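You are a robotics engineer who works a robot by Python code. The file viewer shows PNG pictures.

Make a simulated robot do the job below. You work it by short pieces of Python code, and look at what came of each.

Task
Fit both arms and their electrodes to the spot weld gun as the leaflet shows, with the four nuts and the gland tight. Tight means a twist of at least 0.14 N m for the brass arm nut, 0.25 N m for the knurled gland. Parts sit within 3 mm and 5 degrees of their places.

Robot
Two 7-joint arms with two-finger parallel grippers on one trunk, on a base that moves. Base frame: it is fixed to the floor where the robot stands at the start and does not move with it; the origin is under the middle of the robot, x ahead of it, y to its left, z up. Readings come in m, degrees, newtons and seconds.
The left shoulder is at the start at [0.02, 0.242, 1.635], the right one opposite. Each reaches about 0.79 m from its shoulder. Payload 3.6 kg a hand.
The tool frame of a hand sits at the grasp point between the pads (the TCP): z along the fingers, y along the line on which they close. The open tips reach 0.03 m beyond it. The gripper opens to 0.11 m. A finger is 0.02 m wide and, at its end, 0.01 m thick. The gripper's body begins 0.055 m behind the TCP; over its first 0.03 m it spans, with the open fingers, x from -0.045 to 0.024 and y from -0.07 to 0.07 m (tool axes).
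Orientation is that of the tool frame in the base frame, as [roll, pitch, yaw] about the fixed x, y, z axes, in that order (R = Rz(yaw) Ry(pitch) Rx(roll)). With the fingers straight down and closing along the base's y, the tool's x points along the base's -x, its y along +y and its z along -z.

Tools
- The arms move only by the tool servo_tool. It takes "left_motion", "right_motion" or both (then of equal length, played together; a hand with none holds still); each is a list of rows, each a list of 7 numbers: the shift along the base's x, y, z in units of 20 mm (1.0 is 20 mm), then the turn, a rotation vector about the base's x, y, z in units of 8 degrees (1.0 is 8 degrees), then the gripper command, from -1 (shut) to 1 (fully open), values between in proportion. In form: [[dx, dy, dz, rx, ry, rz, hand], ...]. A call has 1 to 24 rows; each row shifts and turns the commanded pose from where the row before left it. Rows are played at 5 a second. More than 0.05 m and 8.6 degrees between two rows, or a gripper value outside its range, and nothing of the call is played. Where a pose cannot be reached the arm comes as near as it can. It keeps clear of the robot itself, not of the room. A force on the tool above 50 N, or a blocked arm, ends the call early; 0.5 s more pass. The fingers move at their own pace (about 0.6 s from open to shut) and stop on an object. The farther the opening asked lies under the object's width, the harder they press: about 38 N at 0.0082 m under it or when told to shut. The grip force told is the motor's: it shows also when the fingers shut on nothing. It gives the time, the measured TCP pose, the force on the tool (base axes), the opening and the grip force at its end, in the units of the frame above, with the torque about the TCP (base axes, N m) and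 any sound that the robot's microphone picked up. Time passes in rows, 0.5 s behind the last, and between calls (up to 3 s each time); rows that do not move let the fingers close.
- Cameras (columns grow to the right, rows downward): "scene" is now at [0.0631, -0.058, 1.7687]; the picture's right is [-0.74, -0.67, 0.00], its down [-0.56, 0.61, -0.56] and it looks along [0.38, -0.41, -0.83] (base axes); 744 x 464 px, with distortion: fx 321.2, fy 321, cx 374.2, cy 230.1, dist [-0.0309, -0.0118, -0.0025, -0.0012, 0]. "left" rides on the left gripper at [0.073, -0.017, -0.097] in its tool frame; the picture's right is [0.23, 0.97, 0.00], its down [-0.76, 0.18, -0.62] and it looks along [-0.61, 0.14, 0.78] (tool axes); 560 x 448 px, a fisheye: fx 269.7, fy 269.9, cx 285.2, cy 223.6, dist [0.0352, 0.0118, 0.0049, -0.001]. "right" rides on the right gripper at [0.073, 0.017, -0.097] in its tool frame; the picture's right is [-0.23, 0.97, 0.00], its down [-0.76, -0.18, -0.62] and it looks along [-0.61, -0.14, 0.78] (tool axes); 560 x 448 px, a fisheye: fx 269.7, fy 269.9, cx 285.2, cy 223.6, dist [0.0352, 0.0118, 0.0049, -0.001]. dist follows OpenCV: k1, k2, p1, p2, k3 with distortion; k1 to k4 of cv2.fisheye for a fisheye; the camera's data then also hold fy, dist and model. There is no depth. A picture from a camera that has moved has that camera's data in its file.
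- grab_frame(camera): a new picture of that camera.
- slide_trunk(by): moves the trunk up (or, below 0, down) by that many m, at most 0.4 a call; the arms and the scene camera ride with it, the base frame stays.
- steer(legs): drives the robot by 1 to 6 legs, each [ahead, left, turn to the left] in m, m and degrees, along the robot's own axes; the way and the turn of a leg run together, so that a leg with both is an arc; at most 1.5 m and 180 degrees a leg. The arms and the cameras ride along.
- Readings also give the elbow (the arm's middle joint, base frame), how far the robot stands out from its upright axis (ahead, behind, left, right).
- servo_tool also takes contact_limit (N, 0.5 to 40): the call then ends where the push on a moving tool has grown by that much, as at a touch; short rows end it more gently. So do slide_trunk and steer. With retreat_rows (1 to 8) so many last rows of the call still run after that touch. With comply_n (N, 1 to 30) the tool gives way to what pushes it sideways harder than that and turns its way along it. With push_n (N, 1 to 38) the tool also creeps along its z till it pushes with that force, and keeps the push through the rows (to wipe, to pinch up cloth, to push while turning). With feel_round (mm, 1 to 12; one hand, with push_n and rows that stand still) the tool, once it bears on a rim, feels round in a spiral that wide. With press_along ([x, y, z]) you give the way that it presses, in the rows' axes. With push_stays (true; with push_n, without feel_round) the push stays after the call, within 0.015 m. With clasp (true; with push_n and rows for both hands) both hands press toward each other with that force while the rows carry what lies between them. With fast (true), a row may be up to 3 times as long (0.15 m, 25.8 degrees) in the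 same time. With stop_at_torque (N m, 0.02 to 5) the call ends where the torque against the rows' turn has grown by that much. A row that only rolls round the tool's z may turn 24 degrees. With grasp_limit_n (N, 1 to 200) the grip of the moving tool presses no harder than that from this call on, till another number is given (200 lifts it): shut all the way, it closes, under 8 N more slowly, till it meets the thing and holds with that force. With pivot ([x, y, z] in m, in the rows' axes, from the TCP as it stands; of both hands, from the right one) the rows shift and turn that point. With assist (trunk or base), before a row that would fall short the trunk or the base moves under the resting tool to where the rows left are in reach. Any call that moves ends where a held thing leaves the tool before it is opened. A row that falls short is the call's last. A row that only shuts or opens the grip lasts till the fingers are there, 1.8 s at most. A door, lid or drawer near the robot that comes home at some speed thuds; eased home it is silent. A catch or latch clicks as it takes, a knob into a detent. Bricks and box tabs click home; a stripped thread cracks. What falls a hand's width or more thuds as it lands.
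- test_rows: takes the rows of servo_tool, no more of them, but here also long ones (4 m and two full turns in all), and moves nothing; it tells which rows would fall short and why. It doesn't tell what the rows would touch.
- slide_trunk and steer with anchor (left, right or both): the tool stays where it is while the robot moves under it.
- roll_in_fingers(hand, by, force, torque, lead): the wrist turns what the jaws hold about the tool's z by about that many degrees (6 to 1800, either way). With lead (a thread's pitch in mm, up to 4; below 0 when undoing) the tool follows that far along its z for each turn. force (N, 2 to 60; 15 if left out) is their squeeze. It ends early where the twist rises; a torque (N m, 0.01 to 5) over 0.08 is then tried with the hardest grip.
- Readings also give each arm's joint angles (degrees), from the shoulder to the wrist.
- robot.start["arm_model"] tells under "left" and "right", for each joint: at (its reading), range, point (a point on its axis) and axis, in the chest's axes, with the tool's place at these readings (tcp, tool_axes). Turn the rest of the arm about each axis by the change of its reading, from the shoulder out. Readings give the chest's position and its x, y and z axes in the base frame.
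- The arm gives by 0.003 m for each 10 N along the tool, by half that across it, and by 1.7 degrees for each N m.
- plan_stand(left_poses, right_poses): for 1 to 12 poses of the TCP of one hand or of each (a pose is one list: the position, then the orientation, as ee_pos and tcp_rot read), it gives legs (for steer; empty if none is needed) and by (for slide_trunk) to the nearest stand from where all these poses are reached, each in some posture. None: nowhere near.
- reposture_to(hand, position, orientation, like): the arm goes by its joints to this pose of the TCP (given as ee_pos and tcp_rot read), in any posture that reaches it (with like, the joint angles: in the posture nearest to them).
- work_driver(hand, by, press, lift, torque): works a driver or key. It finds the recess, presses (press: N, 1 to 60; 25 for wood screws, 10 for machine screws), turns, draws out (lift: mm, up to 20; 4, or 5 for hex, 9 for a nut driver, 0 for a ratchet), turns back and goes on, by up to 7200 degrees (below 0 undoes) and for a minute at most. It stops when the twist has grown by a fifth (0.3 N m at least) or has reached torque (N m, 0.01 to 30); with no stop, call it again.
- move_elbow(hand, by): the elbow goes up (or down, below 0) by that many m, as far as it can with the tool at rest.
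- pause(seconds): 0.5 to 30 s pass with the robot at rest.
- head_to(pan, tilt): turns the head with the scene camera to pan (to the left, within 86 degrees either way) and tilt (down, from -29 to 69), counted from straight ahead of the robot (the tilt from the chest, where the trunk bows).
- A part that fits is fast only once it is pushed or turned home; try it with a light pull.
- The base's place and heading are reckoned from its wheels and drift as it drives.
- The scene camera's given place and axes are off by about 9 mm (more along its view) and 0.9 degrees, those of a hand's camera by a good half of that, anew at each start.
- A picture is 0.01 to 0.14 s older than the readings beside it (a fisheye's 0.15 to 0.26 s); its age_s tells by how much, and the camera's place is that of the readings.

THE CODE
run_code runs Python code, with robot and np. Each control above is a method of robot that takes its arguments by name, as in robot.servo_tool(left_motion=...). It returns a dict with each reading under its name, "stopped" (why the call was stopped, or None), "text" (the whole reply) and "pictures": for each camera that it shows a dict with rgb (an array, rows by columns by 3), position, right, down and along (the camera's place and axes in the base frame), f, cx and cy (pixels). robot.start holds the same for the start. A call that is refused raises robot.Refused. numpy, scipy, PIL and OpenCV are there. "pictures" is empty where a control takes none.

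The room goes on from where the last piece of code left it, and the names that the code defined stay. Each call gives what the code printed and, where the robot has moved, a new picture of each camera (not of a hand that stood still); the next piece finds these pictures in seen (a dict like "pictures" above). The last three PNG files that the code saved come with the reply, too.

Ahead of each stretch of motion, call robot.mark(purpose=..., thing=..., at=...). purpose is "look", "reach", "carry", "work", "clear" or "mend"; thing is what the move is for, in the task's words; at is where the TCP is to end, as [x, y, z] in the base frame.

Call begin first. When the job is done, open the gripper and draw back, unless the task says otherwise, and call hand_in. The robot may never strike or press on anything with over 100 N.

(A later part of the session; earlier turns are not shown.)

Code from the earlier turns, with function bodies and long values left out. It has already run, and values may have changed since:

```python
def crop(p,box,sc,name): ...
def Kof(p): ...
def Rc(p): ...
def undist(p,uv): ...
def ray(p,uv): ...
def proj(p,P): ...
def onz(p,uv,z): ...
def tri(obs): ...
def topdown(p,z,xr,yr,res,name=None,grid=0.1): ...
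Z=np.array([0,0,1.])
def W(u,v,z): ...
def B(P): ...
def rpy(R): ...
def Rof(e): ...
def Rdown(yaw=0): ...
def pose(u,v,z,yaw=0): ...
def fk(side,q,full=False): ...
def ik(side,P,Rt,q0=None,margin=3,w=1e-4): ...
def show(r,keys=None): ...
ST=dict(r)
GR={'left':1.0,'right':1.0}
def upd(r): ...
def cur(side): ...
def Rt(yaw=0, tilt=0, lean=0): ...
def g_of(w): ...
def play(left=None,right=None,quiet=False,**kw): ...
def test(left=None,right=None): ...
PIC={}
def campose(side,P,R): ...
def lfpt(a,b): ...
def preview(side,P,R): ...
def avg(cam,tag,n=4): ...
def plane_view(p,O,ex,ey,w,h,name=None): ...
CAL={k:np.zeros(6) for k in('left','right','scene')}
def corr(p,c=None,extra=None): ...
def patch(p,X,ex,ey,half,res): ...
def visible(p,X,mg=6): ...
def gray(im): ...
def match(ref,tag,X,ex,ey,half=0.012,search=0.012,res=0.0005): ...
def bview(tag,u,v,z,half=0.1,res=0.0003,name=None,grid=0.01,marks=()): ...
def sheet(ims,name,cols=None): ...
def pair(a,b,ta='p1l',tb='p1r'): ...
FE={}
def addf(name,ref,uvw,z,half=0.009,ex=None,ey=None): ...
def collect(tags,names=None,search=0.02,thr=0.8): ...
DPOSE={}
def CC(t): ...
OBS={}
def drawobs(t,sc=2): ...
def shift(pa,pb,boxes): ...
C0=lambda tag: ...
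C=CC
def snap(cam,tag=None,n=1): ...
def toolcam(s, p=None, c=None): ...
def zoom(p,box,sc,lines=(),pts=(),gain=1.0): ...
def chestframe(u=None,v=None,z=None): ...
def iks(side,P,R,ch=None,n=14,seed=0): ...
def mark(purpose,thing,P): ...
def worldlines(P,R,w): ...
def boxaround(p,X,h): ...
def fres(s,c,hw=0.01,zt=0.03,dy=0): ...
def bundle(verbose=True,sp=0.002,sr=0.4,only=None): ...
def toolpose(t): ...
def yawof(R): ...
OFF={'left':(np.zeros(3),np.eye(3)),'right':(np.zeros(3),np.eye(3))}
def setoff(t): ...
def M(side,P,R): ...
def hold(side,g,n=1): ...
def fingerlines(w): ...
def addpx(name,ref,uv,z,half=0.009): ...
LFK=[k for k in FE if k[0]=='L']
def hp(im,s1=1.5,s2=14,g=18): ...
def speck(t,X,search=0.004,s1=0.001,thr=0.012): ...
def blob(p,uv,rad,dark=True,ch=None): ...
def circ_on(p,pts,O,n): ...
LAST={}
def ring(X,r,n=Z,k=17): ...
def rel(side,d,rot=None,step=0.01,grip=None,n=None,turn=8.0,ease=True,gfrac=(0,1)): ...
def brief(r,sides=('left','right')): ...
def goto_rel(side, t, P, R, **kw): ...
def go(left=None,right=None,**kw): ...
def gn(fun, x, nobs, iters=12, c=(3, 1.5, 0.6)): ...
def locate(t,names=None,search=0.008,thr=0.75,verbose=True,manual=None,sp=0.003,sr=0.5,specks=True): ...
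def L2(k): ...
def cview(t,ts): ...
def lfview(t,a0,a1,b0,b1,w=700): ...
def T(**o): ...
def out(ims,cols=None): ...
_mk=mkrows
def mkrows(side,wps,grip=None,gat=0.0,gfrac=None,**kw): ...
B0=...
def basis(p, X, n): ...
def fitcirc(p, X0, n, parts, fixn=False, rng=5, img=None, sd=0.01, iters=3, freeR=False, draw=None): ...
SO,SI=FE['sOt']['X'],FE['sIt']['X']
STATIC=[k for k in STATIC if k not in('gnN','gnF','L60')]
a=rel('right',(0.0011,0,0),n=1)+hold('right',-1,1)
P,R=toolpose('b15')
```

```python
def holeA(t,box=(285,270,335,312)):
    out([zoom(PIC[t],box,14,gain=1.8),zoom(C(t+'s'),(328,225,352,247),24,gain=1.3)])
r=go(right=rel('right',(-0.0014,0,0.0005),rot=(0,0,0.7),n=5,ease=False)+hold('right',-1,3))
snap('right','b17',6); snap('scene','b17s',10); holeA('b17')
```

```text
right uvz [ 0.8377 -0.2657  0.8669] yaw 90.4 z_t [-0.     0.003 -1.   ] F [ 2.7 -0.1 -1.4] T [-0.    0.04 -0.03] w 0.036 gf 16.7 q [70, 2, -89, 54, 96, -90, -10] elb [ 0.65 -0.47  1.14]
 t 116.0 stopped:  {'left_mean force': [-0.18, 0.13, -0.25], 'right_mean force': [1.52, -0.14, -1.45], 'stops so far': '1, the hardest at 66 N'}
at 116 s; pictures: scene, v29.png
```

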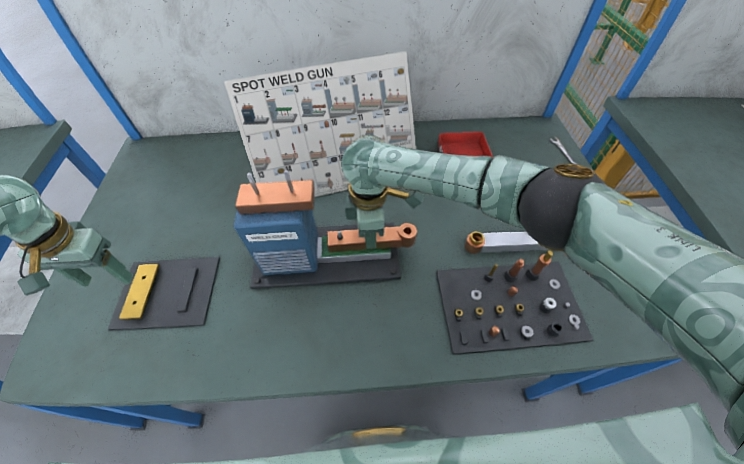

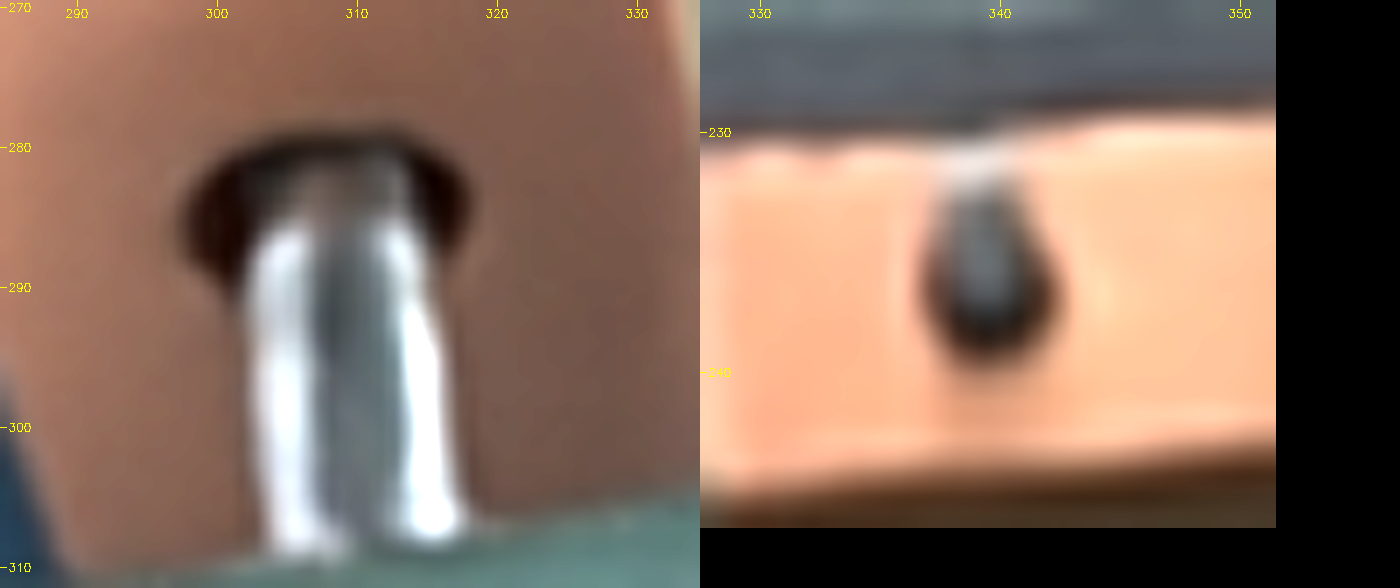

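```python
def settle(side,rows,n=2): return rows+hold(side,rows[-1][6],n)
mark('clear','lower copper arm',W(0.83,-0.28,0.925))
r=go(right=hold('right',g_of(0.052),3)); snap('right','b18',8); snap('scene','b18s',10); holeA('b18')
SETTLED=['b5','b2_','b10','b12','b15','b16','b17','b18','c8','c12','g6','g8','g9','y0','g3r']
OFF['right']=(np.zeros(3),np.eye(3)); OFF['left']=(np.zeros(3),np.eye(3))
def addobs(t,names,**kw):
    locate(t,names,verbose=False,**kw)
    for k,uv in LAST[t].items():
        if k in OBS: OBS[k][t]=uv
for t in('b5','b2_'): addobs(t,['w1','w2','n1','n2','n3','b1','w3','mat2'],thr=0.55,search=0.006)
for t in('b10','b12','b16','b18','c8','c12','g6','g8','g9'): addobs(t,STATIC)
addobs('y0',['y1','y2','yc1','yc2','yc3','yc4']+LFK)
OBS['b2']['b2_']=np.array([286.3,205.7]); OBS['b2']['b5']=np.array([286.8,202.2])
OBS['sOt']['b12']=np.array([286.2,203.6]); OBS['sOt']['b16']=np.array([290.0,238.8]); OBS['sOt']['c8']=np.array([290.3,255.6]); OBS['sOt']['c12']=np.array([287.6,258.8])
addobs('b7',STATIC); OBS['sOt']['b7']=np.array([285.0,168.2]); OBS['sIt']['b7']=np.array([302.4,239.4])
LOOSE={t:(1 if t in SETTLED else 6) for t in PIC}
bundle(sp=0.0007,sr=0.15,only=SETTLED+['b0','b1_','b4','b6'])
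for k in list(B0)+['n4','sOt','sIt','scN','scF','uRt','uLt','y1','y2']: print(k,B(FE[k]['X']),len(OBS[k]))
```

```text
right uvz [ 0.8373 -0.2649  0.8685] yaw 90.4 z_t [-0.     0.003 -1.   ] F [-0.3 -0.6  0.3] T [-0.   -0.02 -0.01] w 0.052 gf 0.1 q [70, 2, -89, 54, 96, -90, -10] elb [ 0.65 -0.47  1.14]
 t 117.0 stopped:  {'left_mean force': [0.16, 0.13, -0.13], 'right_mean force': [0.33, -0.04, -0.27], 'stops so far': '1, the hardest at 66 N'}
off right [ 0.3  2.6 -2.4] [0.18 0.07 0.24]
off right [-1.4  2.1 -1. ] [-0.1  -0.28 -0.14]
off right [-0.8 -0.5  0.6] [-0.09  0.08  0.05]
off right [-2.7  1.3 -0.2] [-0.45 -0.14  0.01]
off right [-1.   0.4  0.3] [-0.6  -0.04 -0.01]
off right [-1.4 -0.  -0.7] [-0.62 -0.04 -0.02]
off right [-1.7  0.   0.2] [-0.43 -0.13  0.12]
off right [-1.7 -0.7  2.4] [-0.38 -0.06 -0.05]
off left [ 0.3 -1.3 -0.5] [ 0.02  0.01 -0.09]
off left [ 0.4 -1.3  0. ] [-0.06 -0.1  -0.04]
off left [-1.2 -0.9  0.1] [-0.14 -0.21 -0.08]
off left [-2.8  0.1 -0.4] [ 0.1  -0.25 -0.09]
off right [-0.8  0.6 -1.1] [-0.24  0.1   0.04]
left [1.89 1.85 7.69] [-0.48 -0.11 -0.24] sd [0.3  1.55 1.94] [0.14 0.11 0.09]
right [ 0.48 -2.03  6.68] [ 0.16 -0.    0.19] sd [0.28 1.53 1.91] [0.1  0.1  0.07]
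scene [-5.16 -2.56 -7.79] [ 0.24 -0.46  0.03] sd [3.69 3.76 4.27] [0.37 0.37 0.36]
ZT [np.float64(0.026235543823844083)] 0.0024465927095552002
b0 10 med 0.16 [ 2.2  0.8 -1.8] [-0.09  0.28 -0.26] []
b10 9 med 0.13 [-0.4  0.6 -0.8] [-0.05 -0.03  0.04] []
b12 9 med 0.24 [ 0.5 -0.5 -1. ] [ 0.16 -0.03 -0.09] [('k5', 1.5)]
b16 8 med 0.15 [ 0.2 -0.8  0.6] [ 0.03 -0.02 -0.02] []
b18 7 med 0.15 [ 0.3 -0.5  0.1] [ 0.04 -0.01 -0.01] []
b1_ 6 med 0.13 [ 1.5  3.3 -4. ] [-0.12  0.15 -0.03] []
b2_ 5 med 0.16 [ 1.  -0.  -0.5] [-0.02  0.11 -0.05] []
b4 6 med 0.13 [ 0.7 -2.9  1.1] [-0.3   0.22  0.07] []
b5 4 med 0.14 [ 0.6 -0.7 -0.3] [ 0.1   0.15 -0.03] []
b6 6 med 0.16 [ 2.  -3.7  3.4] [-0.01 -0.17 -0.  ] []
c12 8 med 0.16 [-0.2  1.  -0.9] [-0.04 -0.02  0.03] []
c8 8 med 0.20 [ 0.8 -0.4  0. ] [-0.01 -0.01 -0.04] []
g3r 17 med 0.19 [-0.6 -0.7 -0.1] [0.07 0.14 0.16] []
g6 6 med 0.20 [-1.1 -0.2  0.5] [ 0.02 -0.1  -0.  ] []
g8 8 med 0.22 [-0.9 -0.6  0.4] [ 0.01 -0.08  0.04] [('k5', 2.7)]
g9 5 med 0.27 [-1.3 -0.2 -0.7] [ 0.08 -0.14 -0.04] []
y0 8 med 0.22 [ 0.2 -1.2 -0.9] [ 0.19 -0.03  0.  ] []
b2 [ 0.6204 -0.6151  0.8126] 8
b1 [ 0.6679 -0.6156  0.8128] 9
w2 [ 0.6197 -0.5567  0.7989] 5
w4 [ 0.6363 -0.6648  0.7887] 7
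w3 [ 0.7169 -0.6544  0.7902] 7
n3 [ 0.6681 -0.515   0.8021] 5
n2 [ 0.6684 -0.473   0.8017] 11
n1 [ 0.6685 -0.4312  0.8018] 12
w1 [ 0.7079 -0.4796  0.79  ] 7
n4 [ 0.6695 -0.556   0.8017] 3
sOt [ 0.8364 -0.2612  0.8697] 12
sIt [ 0.8371 -0.2012  0.8692] 6
scN [ 0.7748 -0.3108  0.7964] 13
scF [ 0.8977 -0.3119  0.7979] 20
uRt [ 0.8367 -0.1321  1.0486] 3
uLt [ 0.838  -0.0709  1.0479] 3
y1 [0.7384 0.2334 0.8016] 9
y2 [0.7997 0.2332 0.8005] 6
at 117 s; pictures: scene, right, v30.png
```

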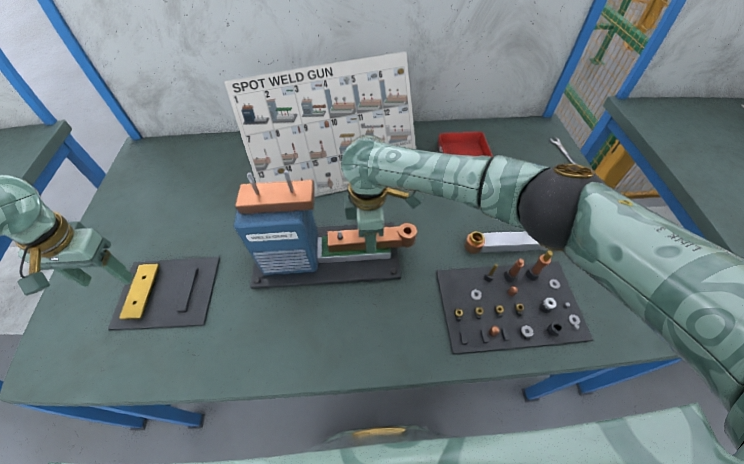

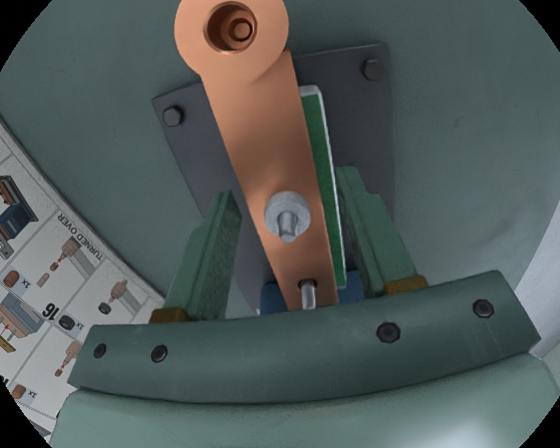

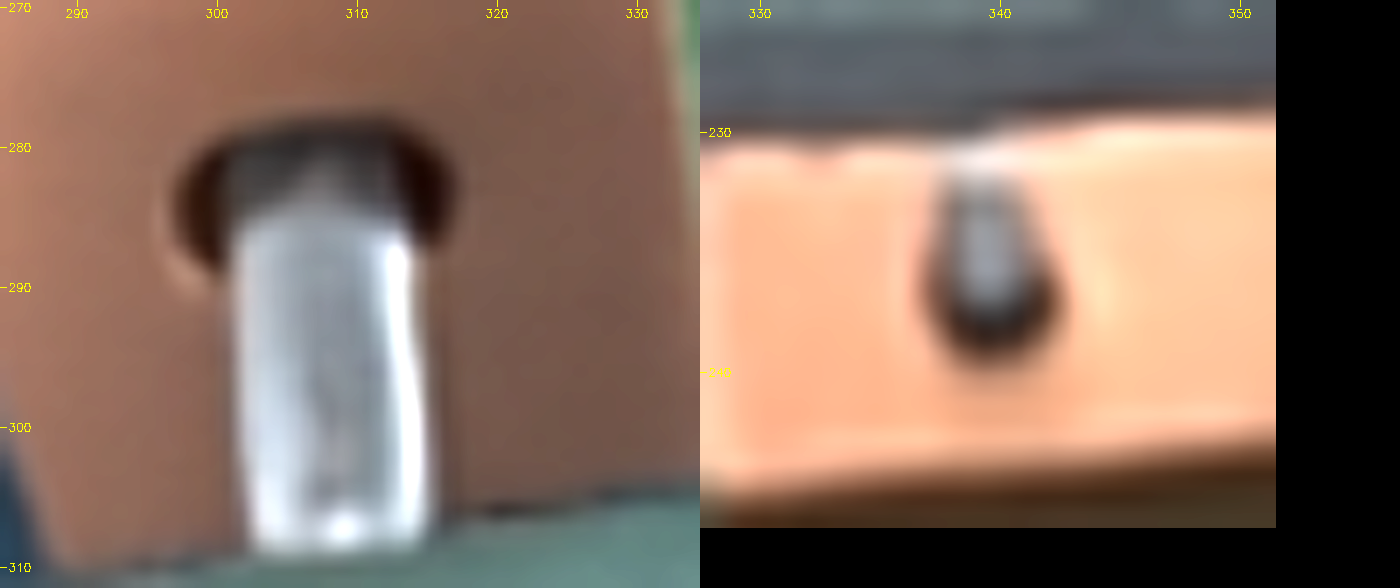

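```python
TIP=0.030
def tcp_for(tip,R): return tip-R[:,2]*TIP
SO,SI=FE['sOt']['X'],FE['sIt']['X']
OFF['right']=(np.zeros(3),np.eye(3)); OFF['left']=(np.zeros(3),np.eye(3))
Rg=Rt(0,20); Pg=tcp_for(FE['b1']['X']+W(0.005,0,-0.004),Rg); print(B(Pg))
p,R=cur('right')
mark('reach','insulating bush',Pg)
a=mkrows('right',[(p+W(0,-0.002,0.05),R),(W(0.80,-0.32,0.935),Rt(78,3)),(W(0.70,-0.47,0.93),Rt(35,14)),(Pg+W(0,0.01,0.06),Rt(3,20)),(Pg+W(0,0,0.022),Rg)],step=0.04,grip=g_of(0.035),gat=0.3)
r=go(right=settle('right',a)); snap('right','d0',6)
locate('d0',['w1','w2','w3','w4','n1','n2','n3','b1'],thr=0.55,sp=0.001,sr=0.2)
out(zoom(C('d0'),(220,130,360,290),6,[ring(FE['b1']['X'],0.011)]))
```

```text
[ 0.6626 -0.6156  0.837 ]
right uvz [ 0.6625 -0.6152  0.8599] yaw -0.1 z_t [ 0.339 -0.001 -0.941] F [-1.2 -0.4  0.3] T [-0.02  0.02 -0.02] w 0.0351 gf 0.1 q [49, 78, -90, 121, 49, -57, 82] elb [ 0.44 -0.79  1.2 ]
 t 120.5 stopped:  {'left_mean force': [0.27, 0.04, -0.11], 'right_mean force': [-0.07, -0.01, -0.46], 'stops so far': '1, the hardest at 66 N'}
d0 7 {'w1': 0.2, 'w2': 0.3, 'w4': 0.2, 'n1': 0.1, 'n2': 0.2, 'n3': 0.2, 'b1': 0.3}
off right [ 0.9 -0.  -0.1] [ 0.08 -0.08  0.09]
at 121 s; pictures: scene, right, v31.png
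```

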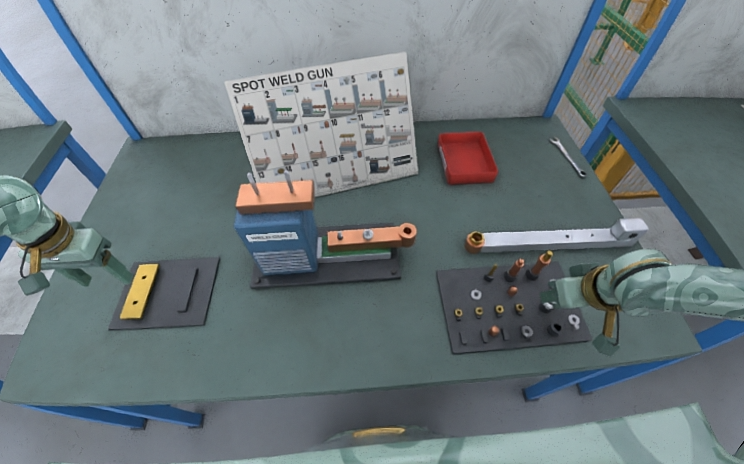

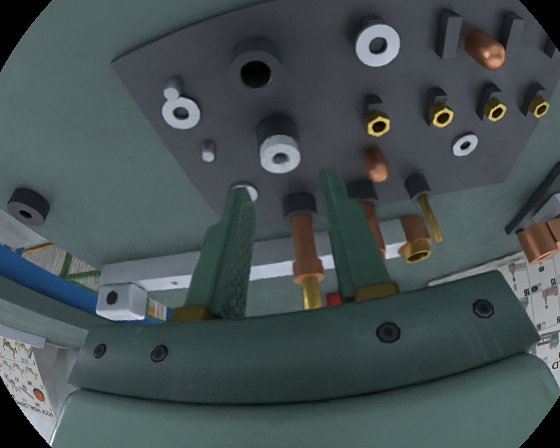

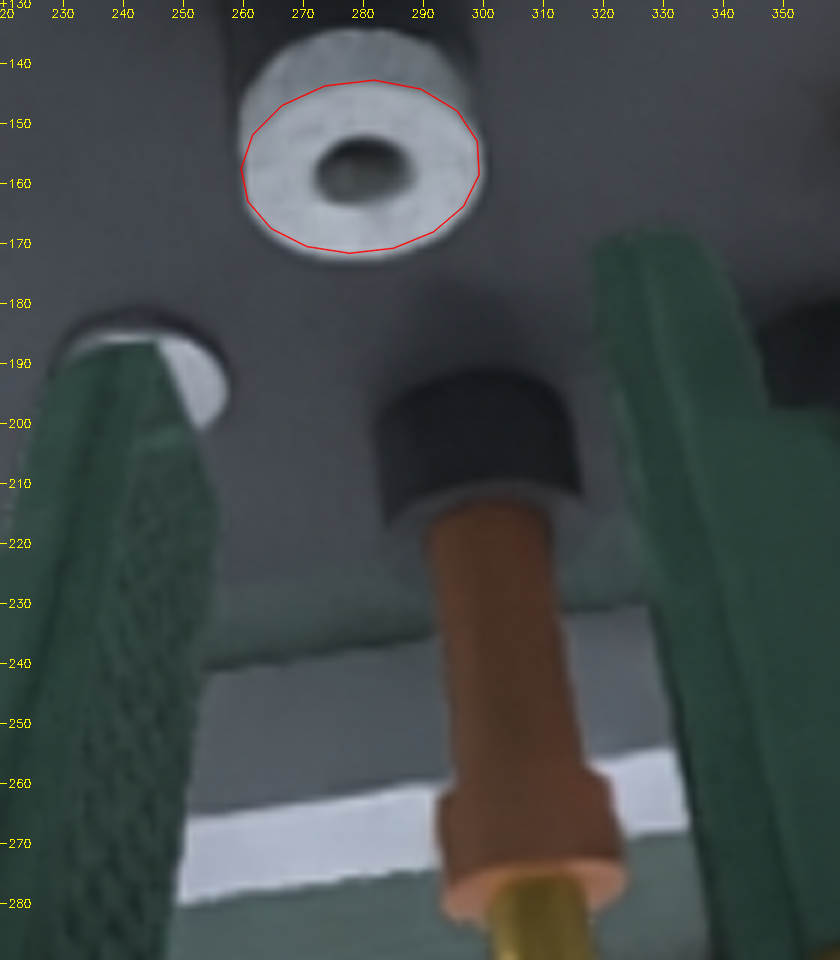

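```python
def intool(t,X):
    P,R=toolpose(t); return R.T@(X-P)
r=go(right=goto_rel('right','d0',Pg,Rg,step=0.008))
r=go(right=hold('right',-1,1),grasp_limit_n=30); snap('right','d1',6)
locate('d1',['w1','w2','w3','w4','n1','n2','n3'],thr=0.55,sp=0.001,sr=0.2)
BT=intool('d1',FE['b1']['X']); BN=toolpose('d1')[1].T@Z; print('bush in tool',BT,BN)
if ST['right_grip_width']<0.0228:
    mark('carry','insulating bush',tcp_for(SI+W(0,0.005,-0.014),Rt(90,20)))
    r=go(right=settle('right',rel('right',(0,0,0.025),step=0.005,ease=False)),contact_limit=15); snap('right','d2',6)
pt=toolcam('right',PIC['d2'])
out([zoom(toolcam('right',PIC['d1']),(240,135,330,235),9,[ring(BT,0.011,BN),ring(BT,0.0043,BN)],gain=1.3),zoom(pt,(240,135,330,235),9,[ring(BT,0.011,BN),ring(BT-0.0195*BN,0.0062,BN)],gain=1.3)])
```

```text
right uvz [ 0.6629 -0.6146  0.8367] yaw 0.0 z_t [ 0.339  0.002 -0.941] F [ 0.7 -0.5  0.3] T [-0.03 -0.01 -0.04] w 0.0351 gf 0.0 q [46, 75, -90, 117, 45, -54, 82] elb [ 0.45 -0.79  1.19]
 t 121.6 stopped:  {'stops so far': '1, the hardest at 66 N'}
right uvz [ 0.6623 -0.6158  0.8375] yaw -0.0 z_t [ 0.339  0.    -0.941] F [-0.7  0.5  1.2] T [0.   0.   0.02] w 0.0209 gf 28.9 q [46, 75, -90, 117, 45, -54, 82] elb [ 0.45 -0.79  1.19]
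 t 122.4 stopped:  {'left_mean force': [-0.13, -0.4, -0.02], 'right_mean force': [-0.2, -0.06, 0.48], 'stops so far': '1, the hardest at 66 N'}
d1 5 {'w1': 0.1, 'w2': 0.2, 'w4': 0.4, 'n2': 0.2, 'n3': 0.3}
off right [-0.1  0.2 -1.6] [ 0.11  0.08 -0.05]
bush in tool [ 0.0024 -0.      0.0236] [-0.3375  0.0019 -0.9413]
right uvz [ 0.663  -0.6163  0.8624] yaw -0.0 z_t [ 0.339  0.    -0.941] F [-0.1  1.   0.1] T [-0.03 -0.   -0.05] w 0.0209 gf 28.5 q [48, 78, -89, 121, 49, -57, 81] elb [ 0.44 -0.79  1.21]
 t 124.0 stopped:  {'left_mean force': [0.07, -0.12, 0.1], 'right_mean force': [0.01, 0.33, 0.09], 'stops so far': '1, the hardest at 66 N'}
at 124 s; pictures: scene, right, v32.png
```

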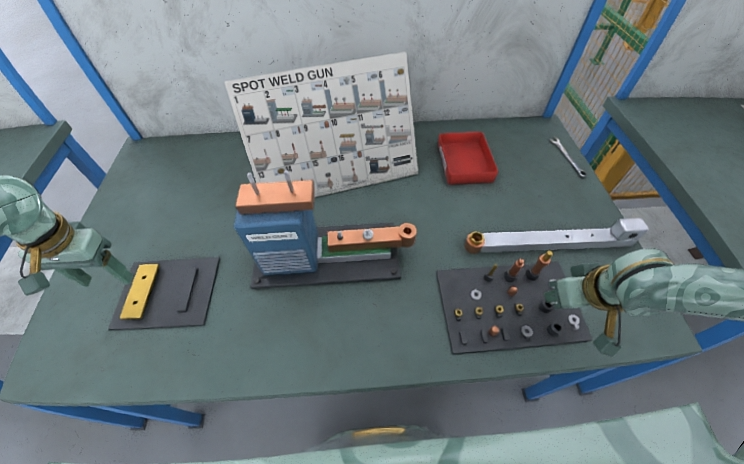

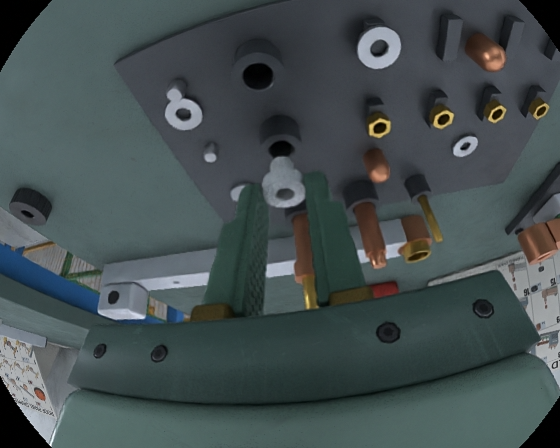

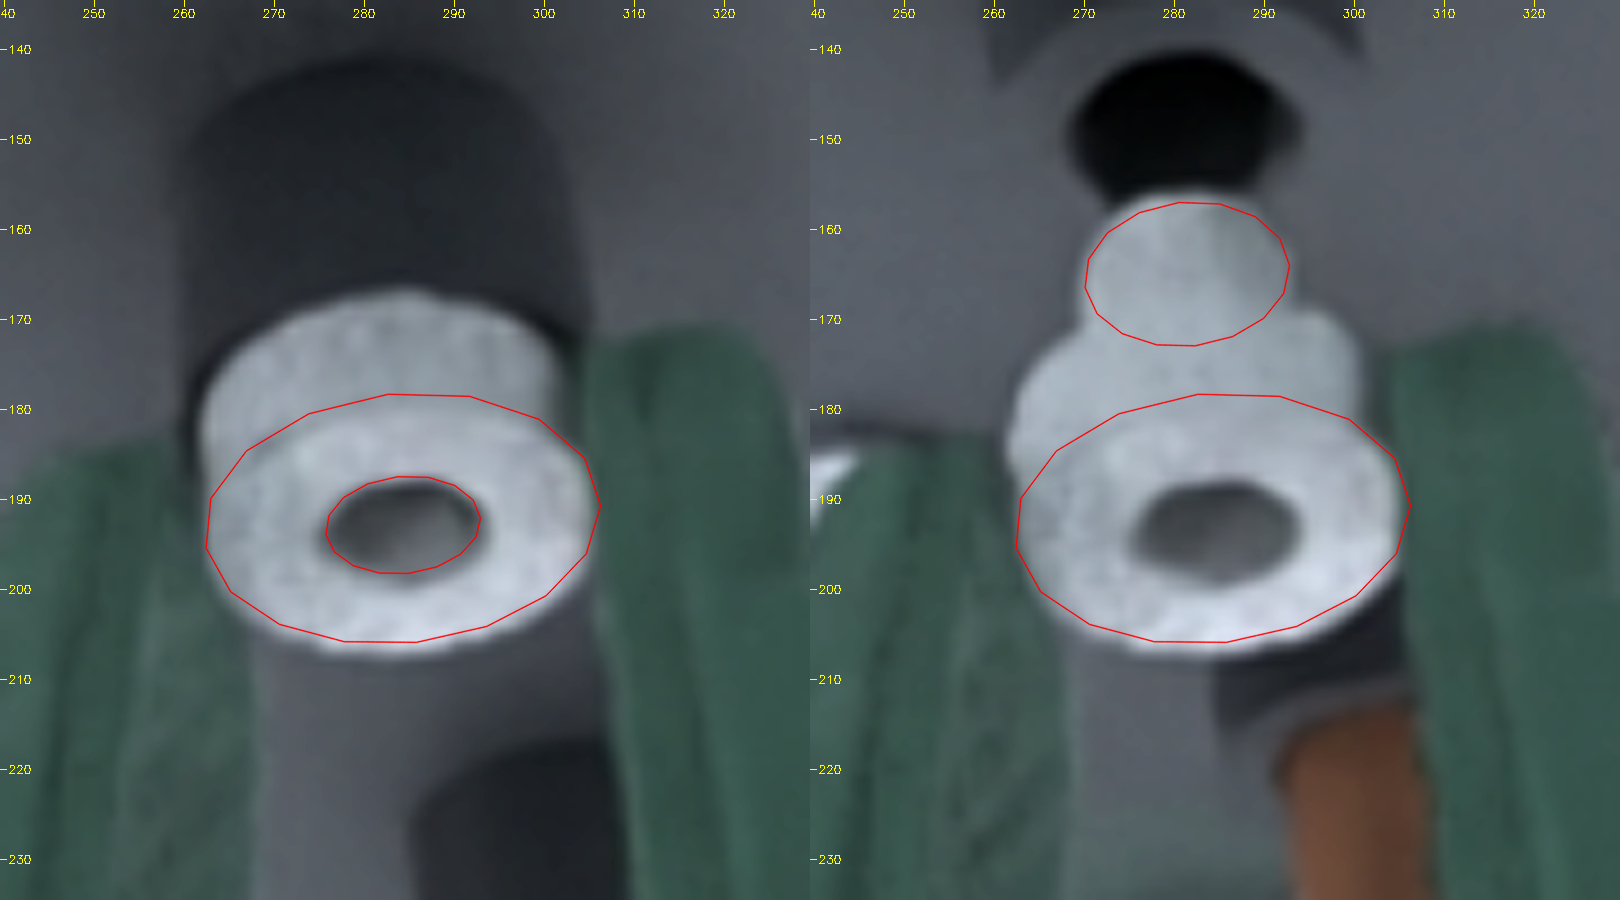

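```python
def nudge(p,X,uv):
    d=ray(p,np.array(uv,float)); return p['position']+d*np.linalg.norm(X-p['position'])
BT=nudge(pt,BT,(284.6,193.6)); BB=BT-0.0203*BN; print(BT,BB)
def place_pose(Xw,Xt,R): return Xw-R@Xt
Rp=Rt(90,19.8); Pp=place_pose(SI+0.006*Z,BB,Rp); print(B(Pp),B(Rp@BN))
OFF['right']=(np.zeros(3),np.eye(3))
a=mkrows('right',[(W(0.665,-0.59,0.925),Rt(6,20)),(W(0.73,-0.42,0.95),Rt(45,20)),(W(0.82,-0.27,0.945),Rt(85,20)),(Pp+W(0,-0.012,0.012),Rp),(Pp,Rp)],step=0.04)
r=go(right=settle('right',a)); snap('right','d3',8); snap('scene','d3s',8)
def report(t,Xt,Xw,names=None,**kw):
    locate(t,names,sp=0.0012,sr=0.2,**kw); P,R=toolpose(t); e=B(P+R@Xt)-B(Xw); print('part - target (mm)',(e*1e3).round(2)); return e
e=report('d3',BB,SI); P,R=toolpose('d3')
out([zoom(C('d3'),(250,60,330,215),6,[ring(SO,0.0032),ring(SI,0.0032),(ring(P+R@BB,0.0062),(0,255,255))],gain=1.3),zoom(C('d3s'),(300,170,390,255),11,[ring(SI,0.0032)],gain=1.3)])
```

```text
[0.0021 0.0001 0.0235] [0.009  0.     0.0426]
[ 0.8371 -0.2072  0.9183] [-0.0019 -0.0013  1.    ]
right uvz [ 0.8374 -0.2067  0.9165] yaw 90.0 z_t [ 0.006  0.347 -0.938] F [0.4 1.5 3.1] T [-0.05  0.01  0.  ] w 0.0209 gf 29.1 q [70, 6, -83, 62, 100, -77, -15] elb [ 0.66 -0.5   1.15]
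 t 128.1 stopped:  {'left_mean force': [-0.15, -0.17, 0.16], 'right_mean force': [0.29, 0.02, 1.01], 'stops so far': '1, the hardest at 66 N'}
d3 5 {'L10': 0.1, 'L20': 0.2, 'L21': 0.1, 'L22': 0.1, 'L30': 0.0}
off right [-1.6  0.1 -1.8] [0.02 0.14 0.07]
part - target (mm) [-1.23  1.05  2.47]
at 128 s; pictures: scene, right, v33.png
```

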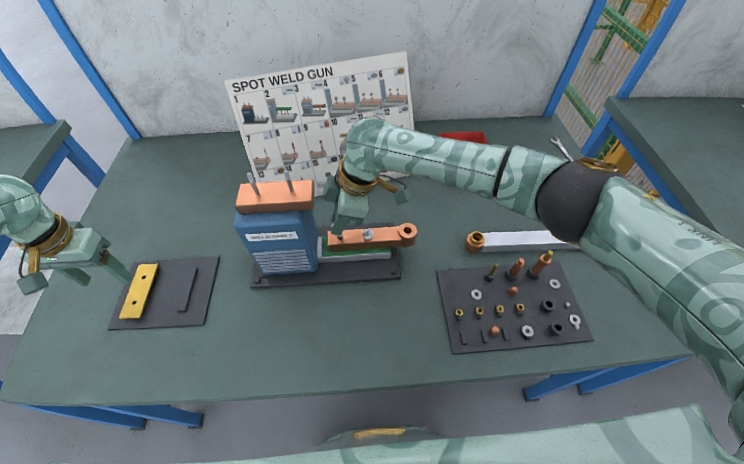

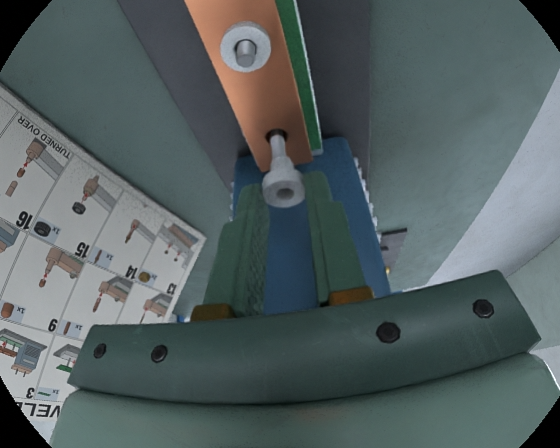

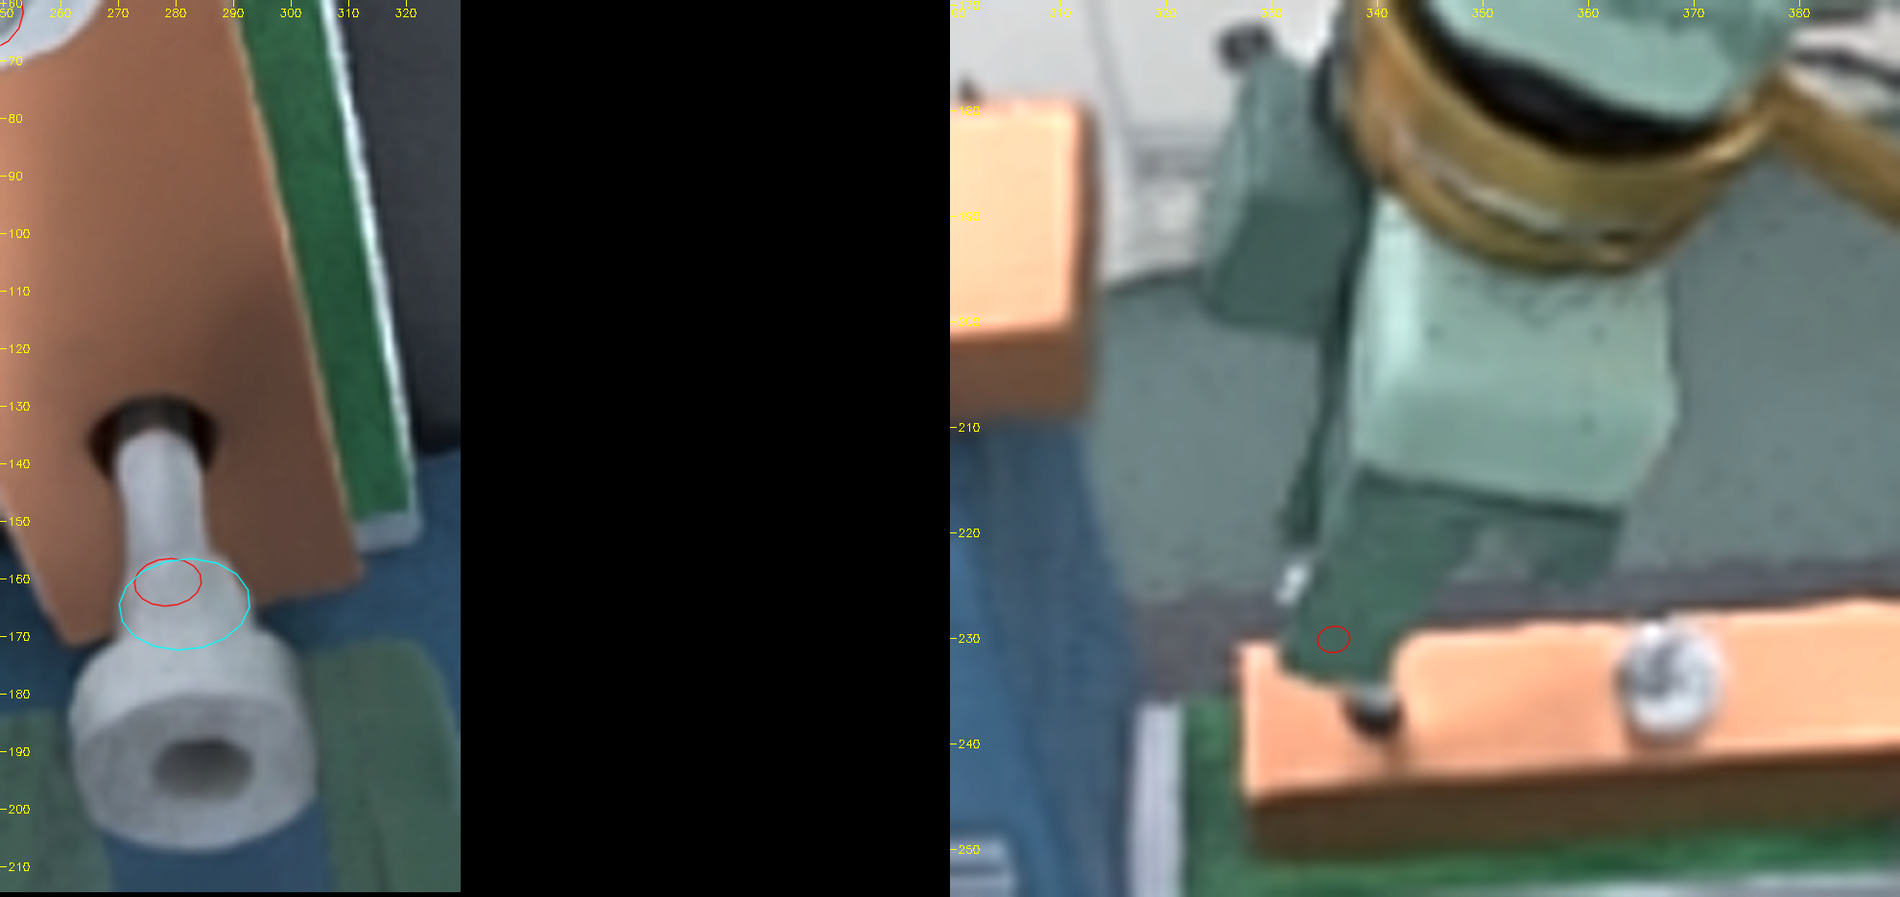

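```python
import inspect
print(cur('right'))
print(ST.keys())
```

```text
(array([ 0.7162, -0.4806,  0.9165]), array([[-0.3192, -0.9394,  0.1247],
       [-0.8819,  0.3426,  0.3238],
       [-0.3469, -0.0065, -0.9379]]))
dict_keys(['stopped', 'text', 'time_s', 'left_ee_pos', 'left_tcp_rot', 'left_force', 'left_wrist_torque', 'left_grip_width', 'left_gripper_force', 'left_joint angles', 'left_elbow', 'right_ee_pos', 'right_tcp_rot', 'right_force', 'right_wrist_torque', 'right_grip_width', 'right_gripper_force', 'right_joint angles', 'right_elbow', 'trunk travel left (down, up)', 'robot x, y, heading', 'stands out', 'chest position', 'chest axes', 'head pan, tilt', 'pictures', "left joints allow a turn about the tool's z of", "right joints allow a turn about the tool's z of", 'right hand out of reach, approached as far as the arm can', 'left_mean force', 'right_mean force', 'stopped in row 3 (left hand)', 'stopped in row 5 (left hand)', 'stopped in row 8 (left hand)', 'stopped in row 6 (right hand)', 'stops so far', 'stopped in row 4 (right hand)', 'stopped in row 7 (right hand)'])
at 128 s; pictures: none, as the robot has not moved
```

```python
snap('right','d4',2); snap('scene','d4s',2); snap('left','d4l',1)
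print(BT,BB,BN,SI,B(SI),STATIC)
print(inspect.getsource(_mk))
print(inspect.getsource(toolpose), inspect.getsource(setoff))
out([zoom(C('d4'),(0,0,560,448),2),zoom(C('d4s'),(0,0,744,464),1.5)])
```

```text
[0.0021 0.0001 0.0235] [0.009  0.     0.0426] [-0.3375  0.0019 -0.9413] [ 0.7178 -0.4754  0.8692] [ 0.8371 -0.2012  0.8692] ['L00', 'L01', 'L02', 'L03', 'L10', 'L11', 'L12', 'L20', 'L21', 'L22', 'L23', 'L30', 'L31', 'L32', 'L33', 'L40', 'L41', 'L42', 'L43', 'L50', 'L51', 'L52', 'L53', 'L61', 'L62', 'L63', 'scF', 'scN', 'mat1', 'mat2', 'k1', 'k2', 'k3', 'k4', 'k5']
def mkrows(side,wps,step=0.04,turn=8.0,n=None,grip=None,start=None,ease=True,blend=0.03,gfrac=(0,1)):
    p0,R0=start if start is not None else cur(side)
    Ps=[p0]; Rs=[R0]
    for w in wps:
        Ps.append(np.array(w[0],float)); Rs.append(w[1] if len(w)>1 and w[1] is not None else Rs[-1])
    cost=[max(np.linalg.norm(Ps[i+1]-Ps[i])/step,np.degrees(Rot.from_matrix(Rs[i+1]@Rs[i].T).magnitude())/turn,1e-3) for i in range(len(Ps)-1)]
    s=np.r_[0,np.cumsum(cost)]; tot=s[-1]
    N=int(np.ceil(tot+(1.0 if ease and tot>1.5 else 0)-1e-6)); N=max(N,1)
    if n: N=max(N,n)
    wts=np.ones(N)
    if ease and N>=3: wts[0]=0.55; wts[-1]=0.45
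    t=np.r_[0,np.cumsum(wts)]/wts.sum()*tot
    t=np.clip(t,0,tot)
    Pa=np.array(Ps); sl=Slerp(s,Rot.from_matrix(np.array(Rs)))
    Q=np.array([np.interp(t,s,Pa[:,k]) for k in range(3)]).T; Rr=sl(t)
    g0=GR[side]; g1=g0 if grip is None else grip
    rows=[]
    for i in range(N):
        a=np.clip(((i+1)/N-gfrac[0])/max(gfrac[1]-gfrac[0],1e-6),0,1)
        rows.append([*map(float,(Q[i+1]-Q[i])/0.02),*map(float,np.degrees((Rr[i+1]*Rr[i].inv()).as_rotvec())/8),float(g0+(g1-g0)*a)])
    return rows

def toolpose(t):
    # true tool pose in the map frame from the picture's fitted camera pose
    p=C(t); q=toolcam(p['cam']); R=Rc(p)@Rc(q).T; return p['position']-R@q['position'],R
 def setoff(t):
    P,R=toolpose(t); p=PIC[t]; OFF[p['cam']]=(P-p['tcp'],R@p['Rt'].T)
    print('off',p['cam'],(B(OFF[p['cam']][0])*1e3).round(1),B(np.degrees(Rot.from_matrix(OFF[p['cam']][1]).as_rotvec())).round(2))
at 128 s; pictures: v34.png
```

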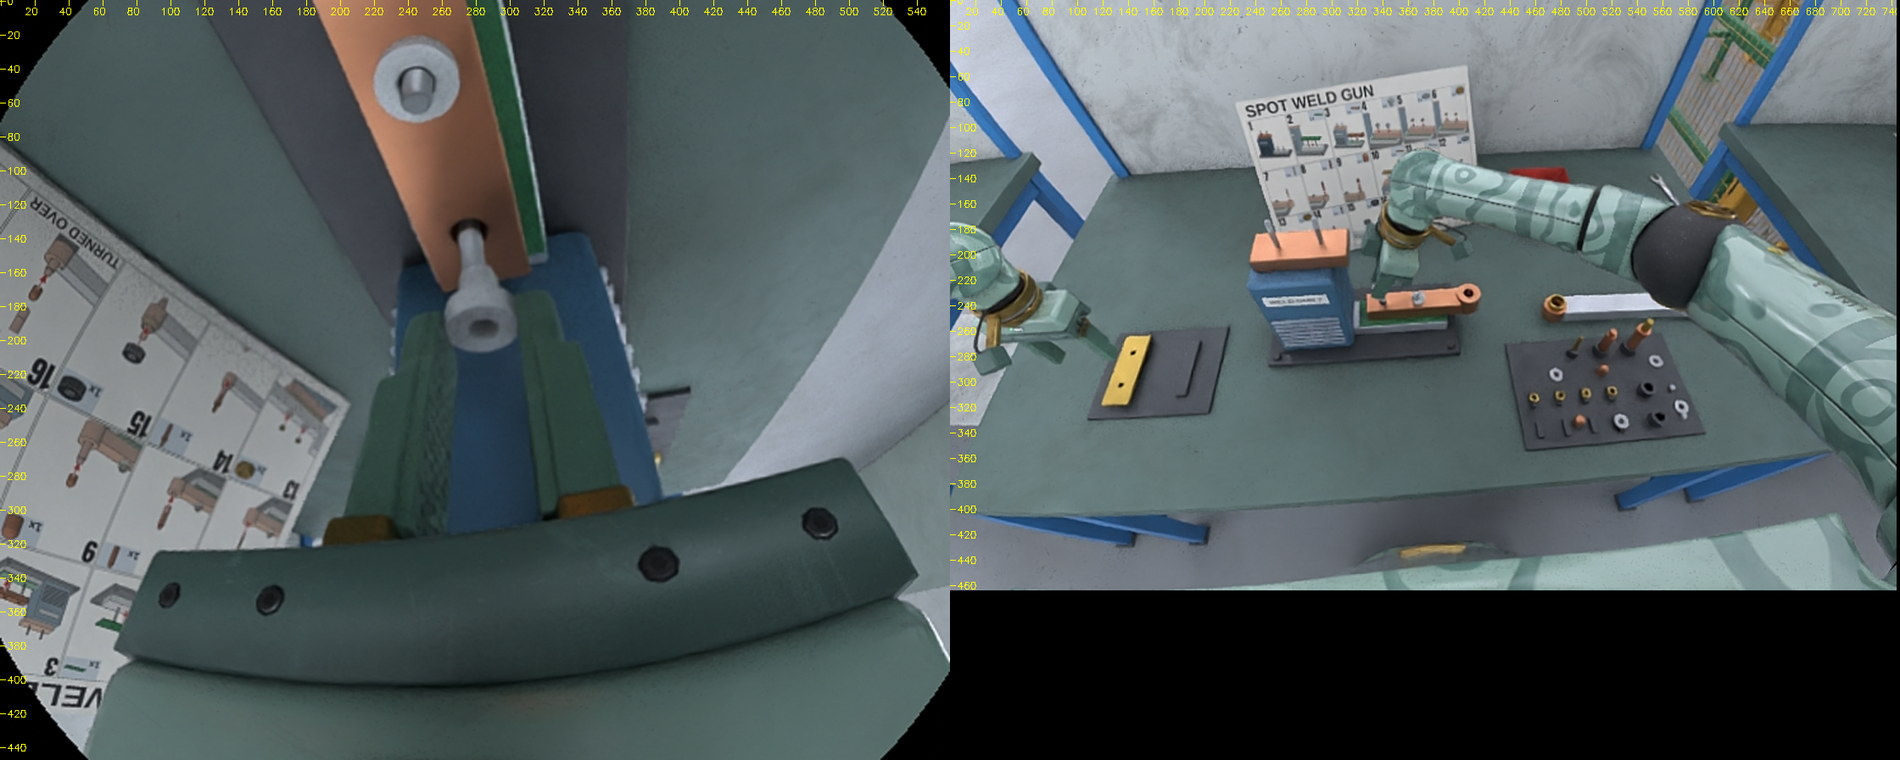

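```python
CAL['scene']=CAL['scene']+DPOSE['c12s']; DPOSE['c12s']=np.zeros(6)
DPOSE['d4']=DPOSE['d3'].copy()
P,R=toolpose('d4'); c=C('d4')
bb=P+R@BB; bt=P+R@BT; n=R@BN
print(B(bb),B(bt),B(n),B(SI))
L=[(ring(bb,0.0063,n),(0,255,0)),(ring(bt,0.0109,n),(0,255,0)),(ring(bt,0.0043,n),(0,255,0)),(ring(SI,0.004,[0,0,1]),(255,0,0)),(ring(SI-[0,0,0.018],0.0067,[0,0,1]),(255,0,0)),(ring(SO,0.003,[0,0,1]),(255,0,0))]
out([zoom(c,(210,20,350,220),6),zoom(c,(210,20,350,220),6,L)])
```

```text
[ 0.8359 -0.2002  0.8717] [ 0.8358 -0.2004  0.892 ] [-0.006  -0.0104  0.9999] [ 0.8371 -0.2012  0.8692]
at 128 s; pictures: v35.png
```

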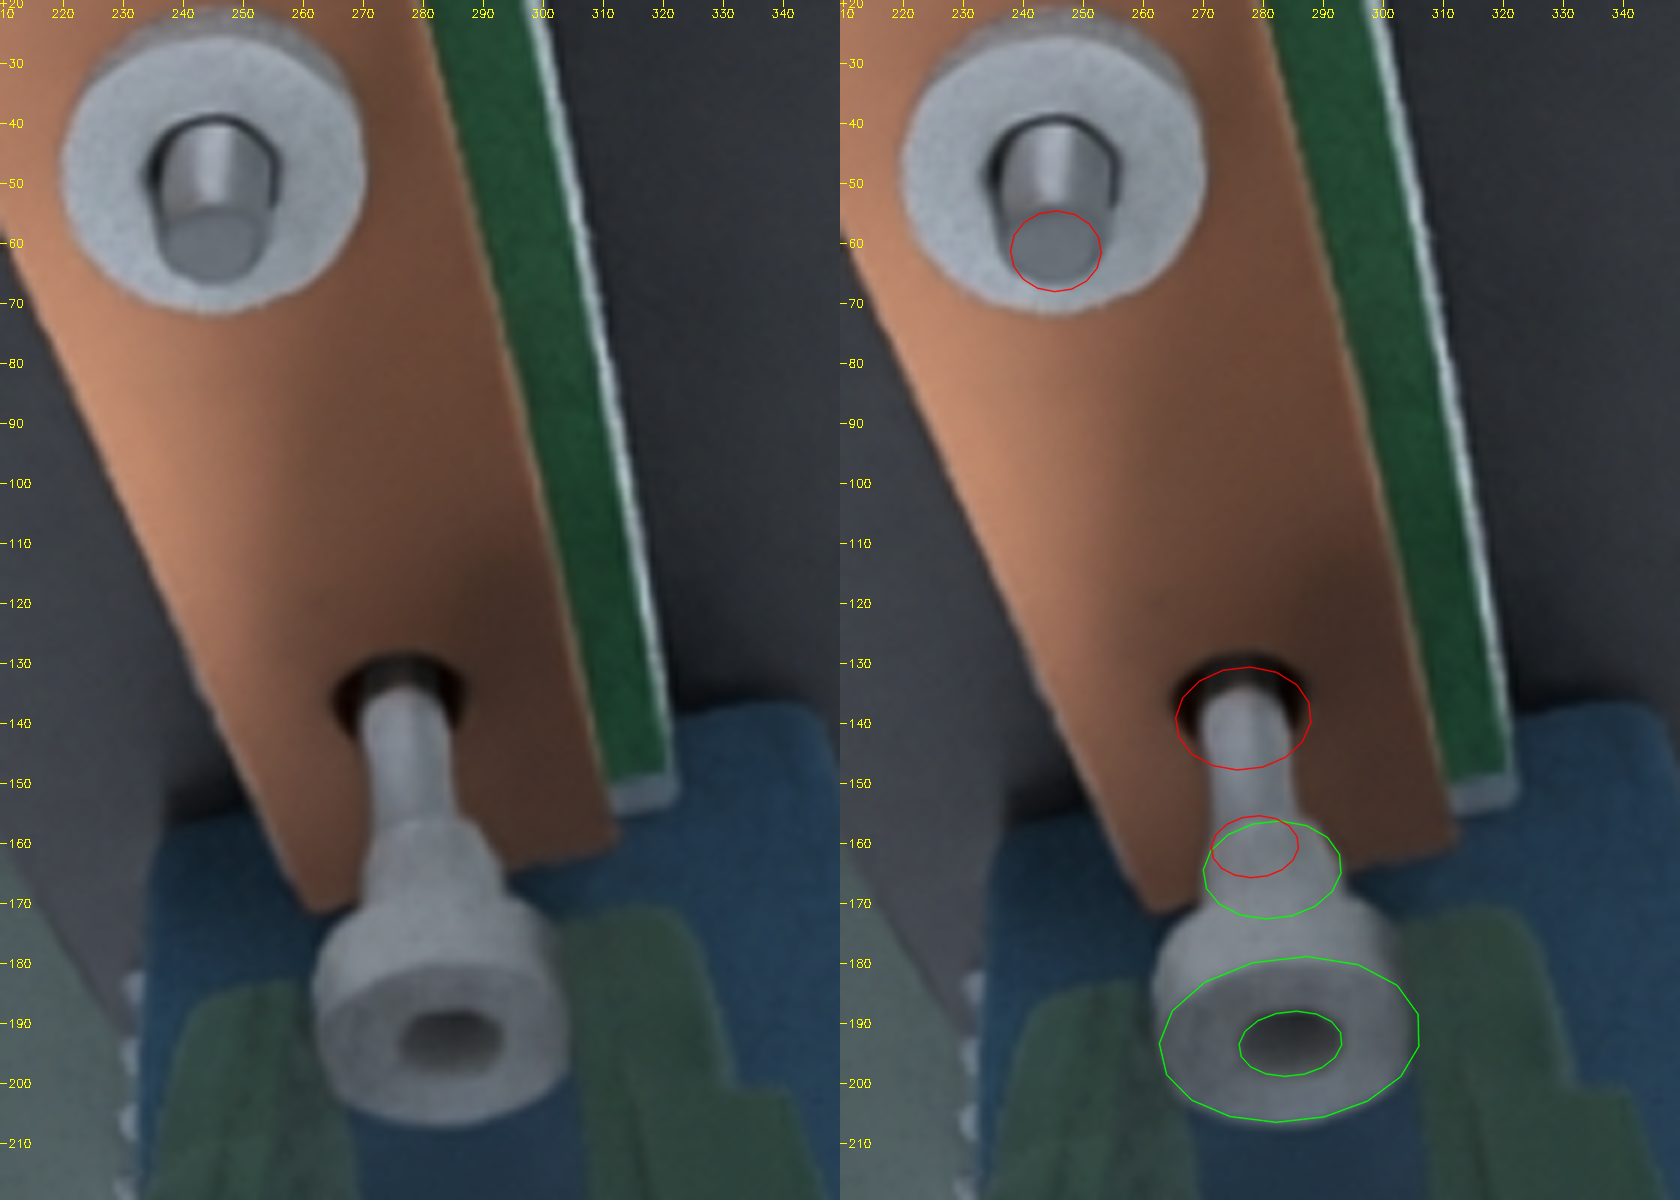

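```python
p,R=cur('right')
mark('carry','white bush',p+W(0.0015,-0.0012,-0.032))
rows=mkrows('right',[(p+W(0.0015,-0.0012,0.0),R)],n=1,ease=False)+[[0,0,0,0,0,0,GR['right']]]+[[0,0,-0.1,0,0,0,GR['right']] for i in range(7)]
r=go(right=settle('right',rows),contact_limit=4)
snap('right','d5',2)
out([zoom(C('d5'),(190,0,370,230),5)])
```

```text
right uvz [ 0.8386 -0.2082  0.9026] yaw 89.7 z_t [ 0.005  0.345 -0.938] F [-0.7 -0.2  0.2] T [-0.01  0.03  0.  ] w 0.0209 gf 29.6 q [70, 5, -85, 59, 100, -75, -18] elb [ 0.66 -0.49  1.14]
 t 130.5 stopped:  {'left_mean force': [0.15, 0.04, 0.24], 'right_mean force': [-1.12, 0.4, -0.09], 'stops so far': '1, the hardest at 66 N'}
at 131 s; pictures: scene, right, v36.png
```

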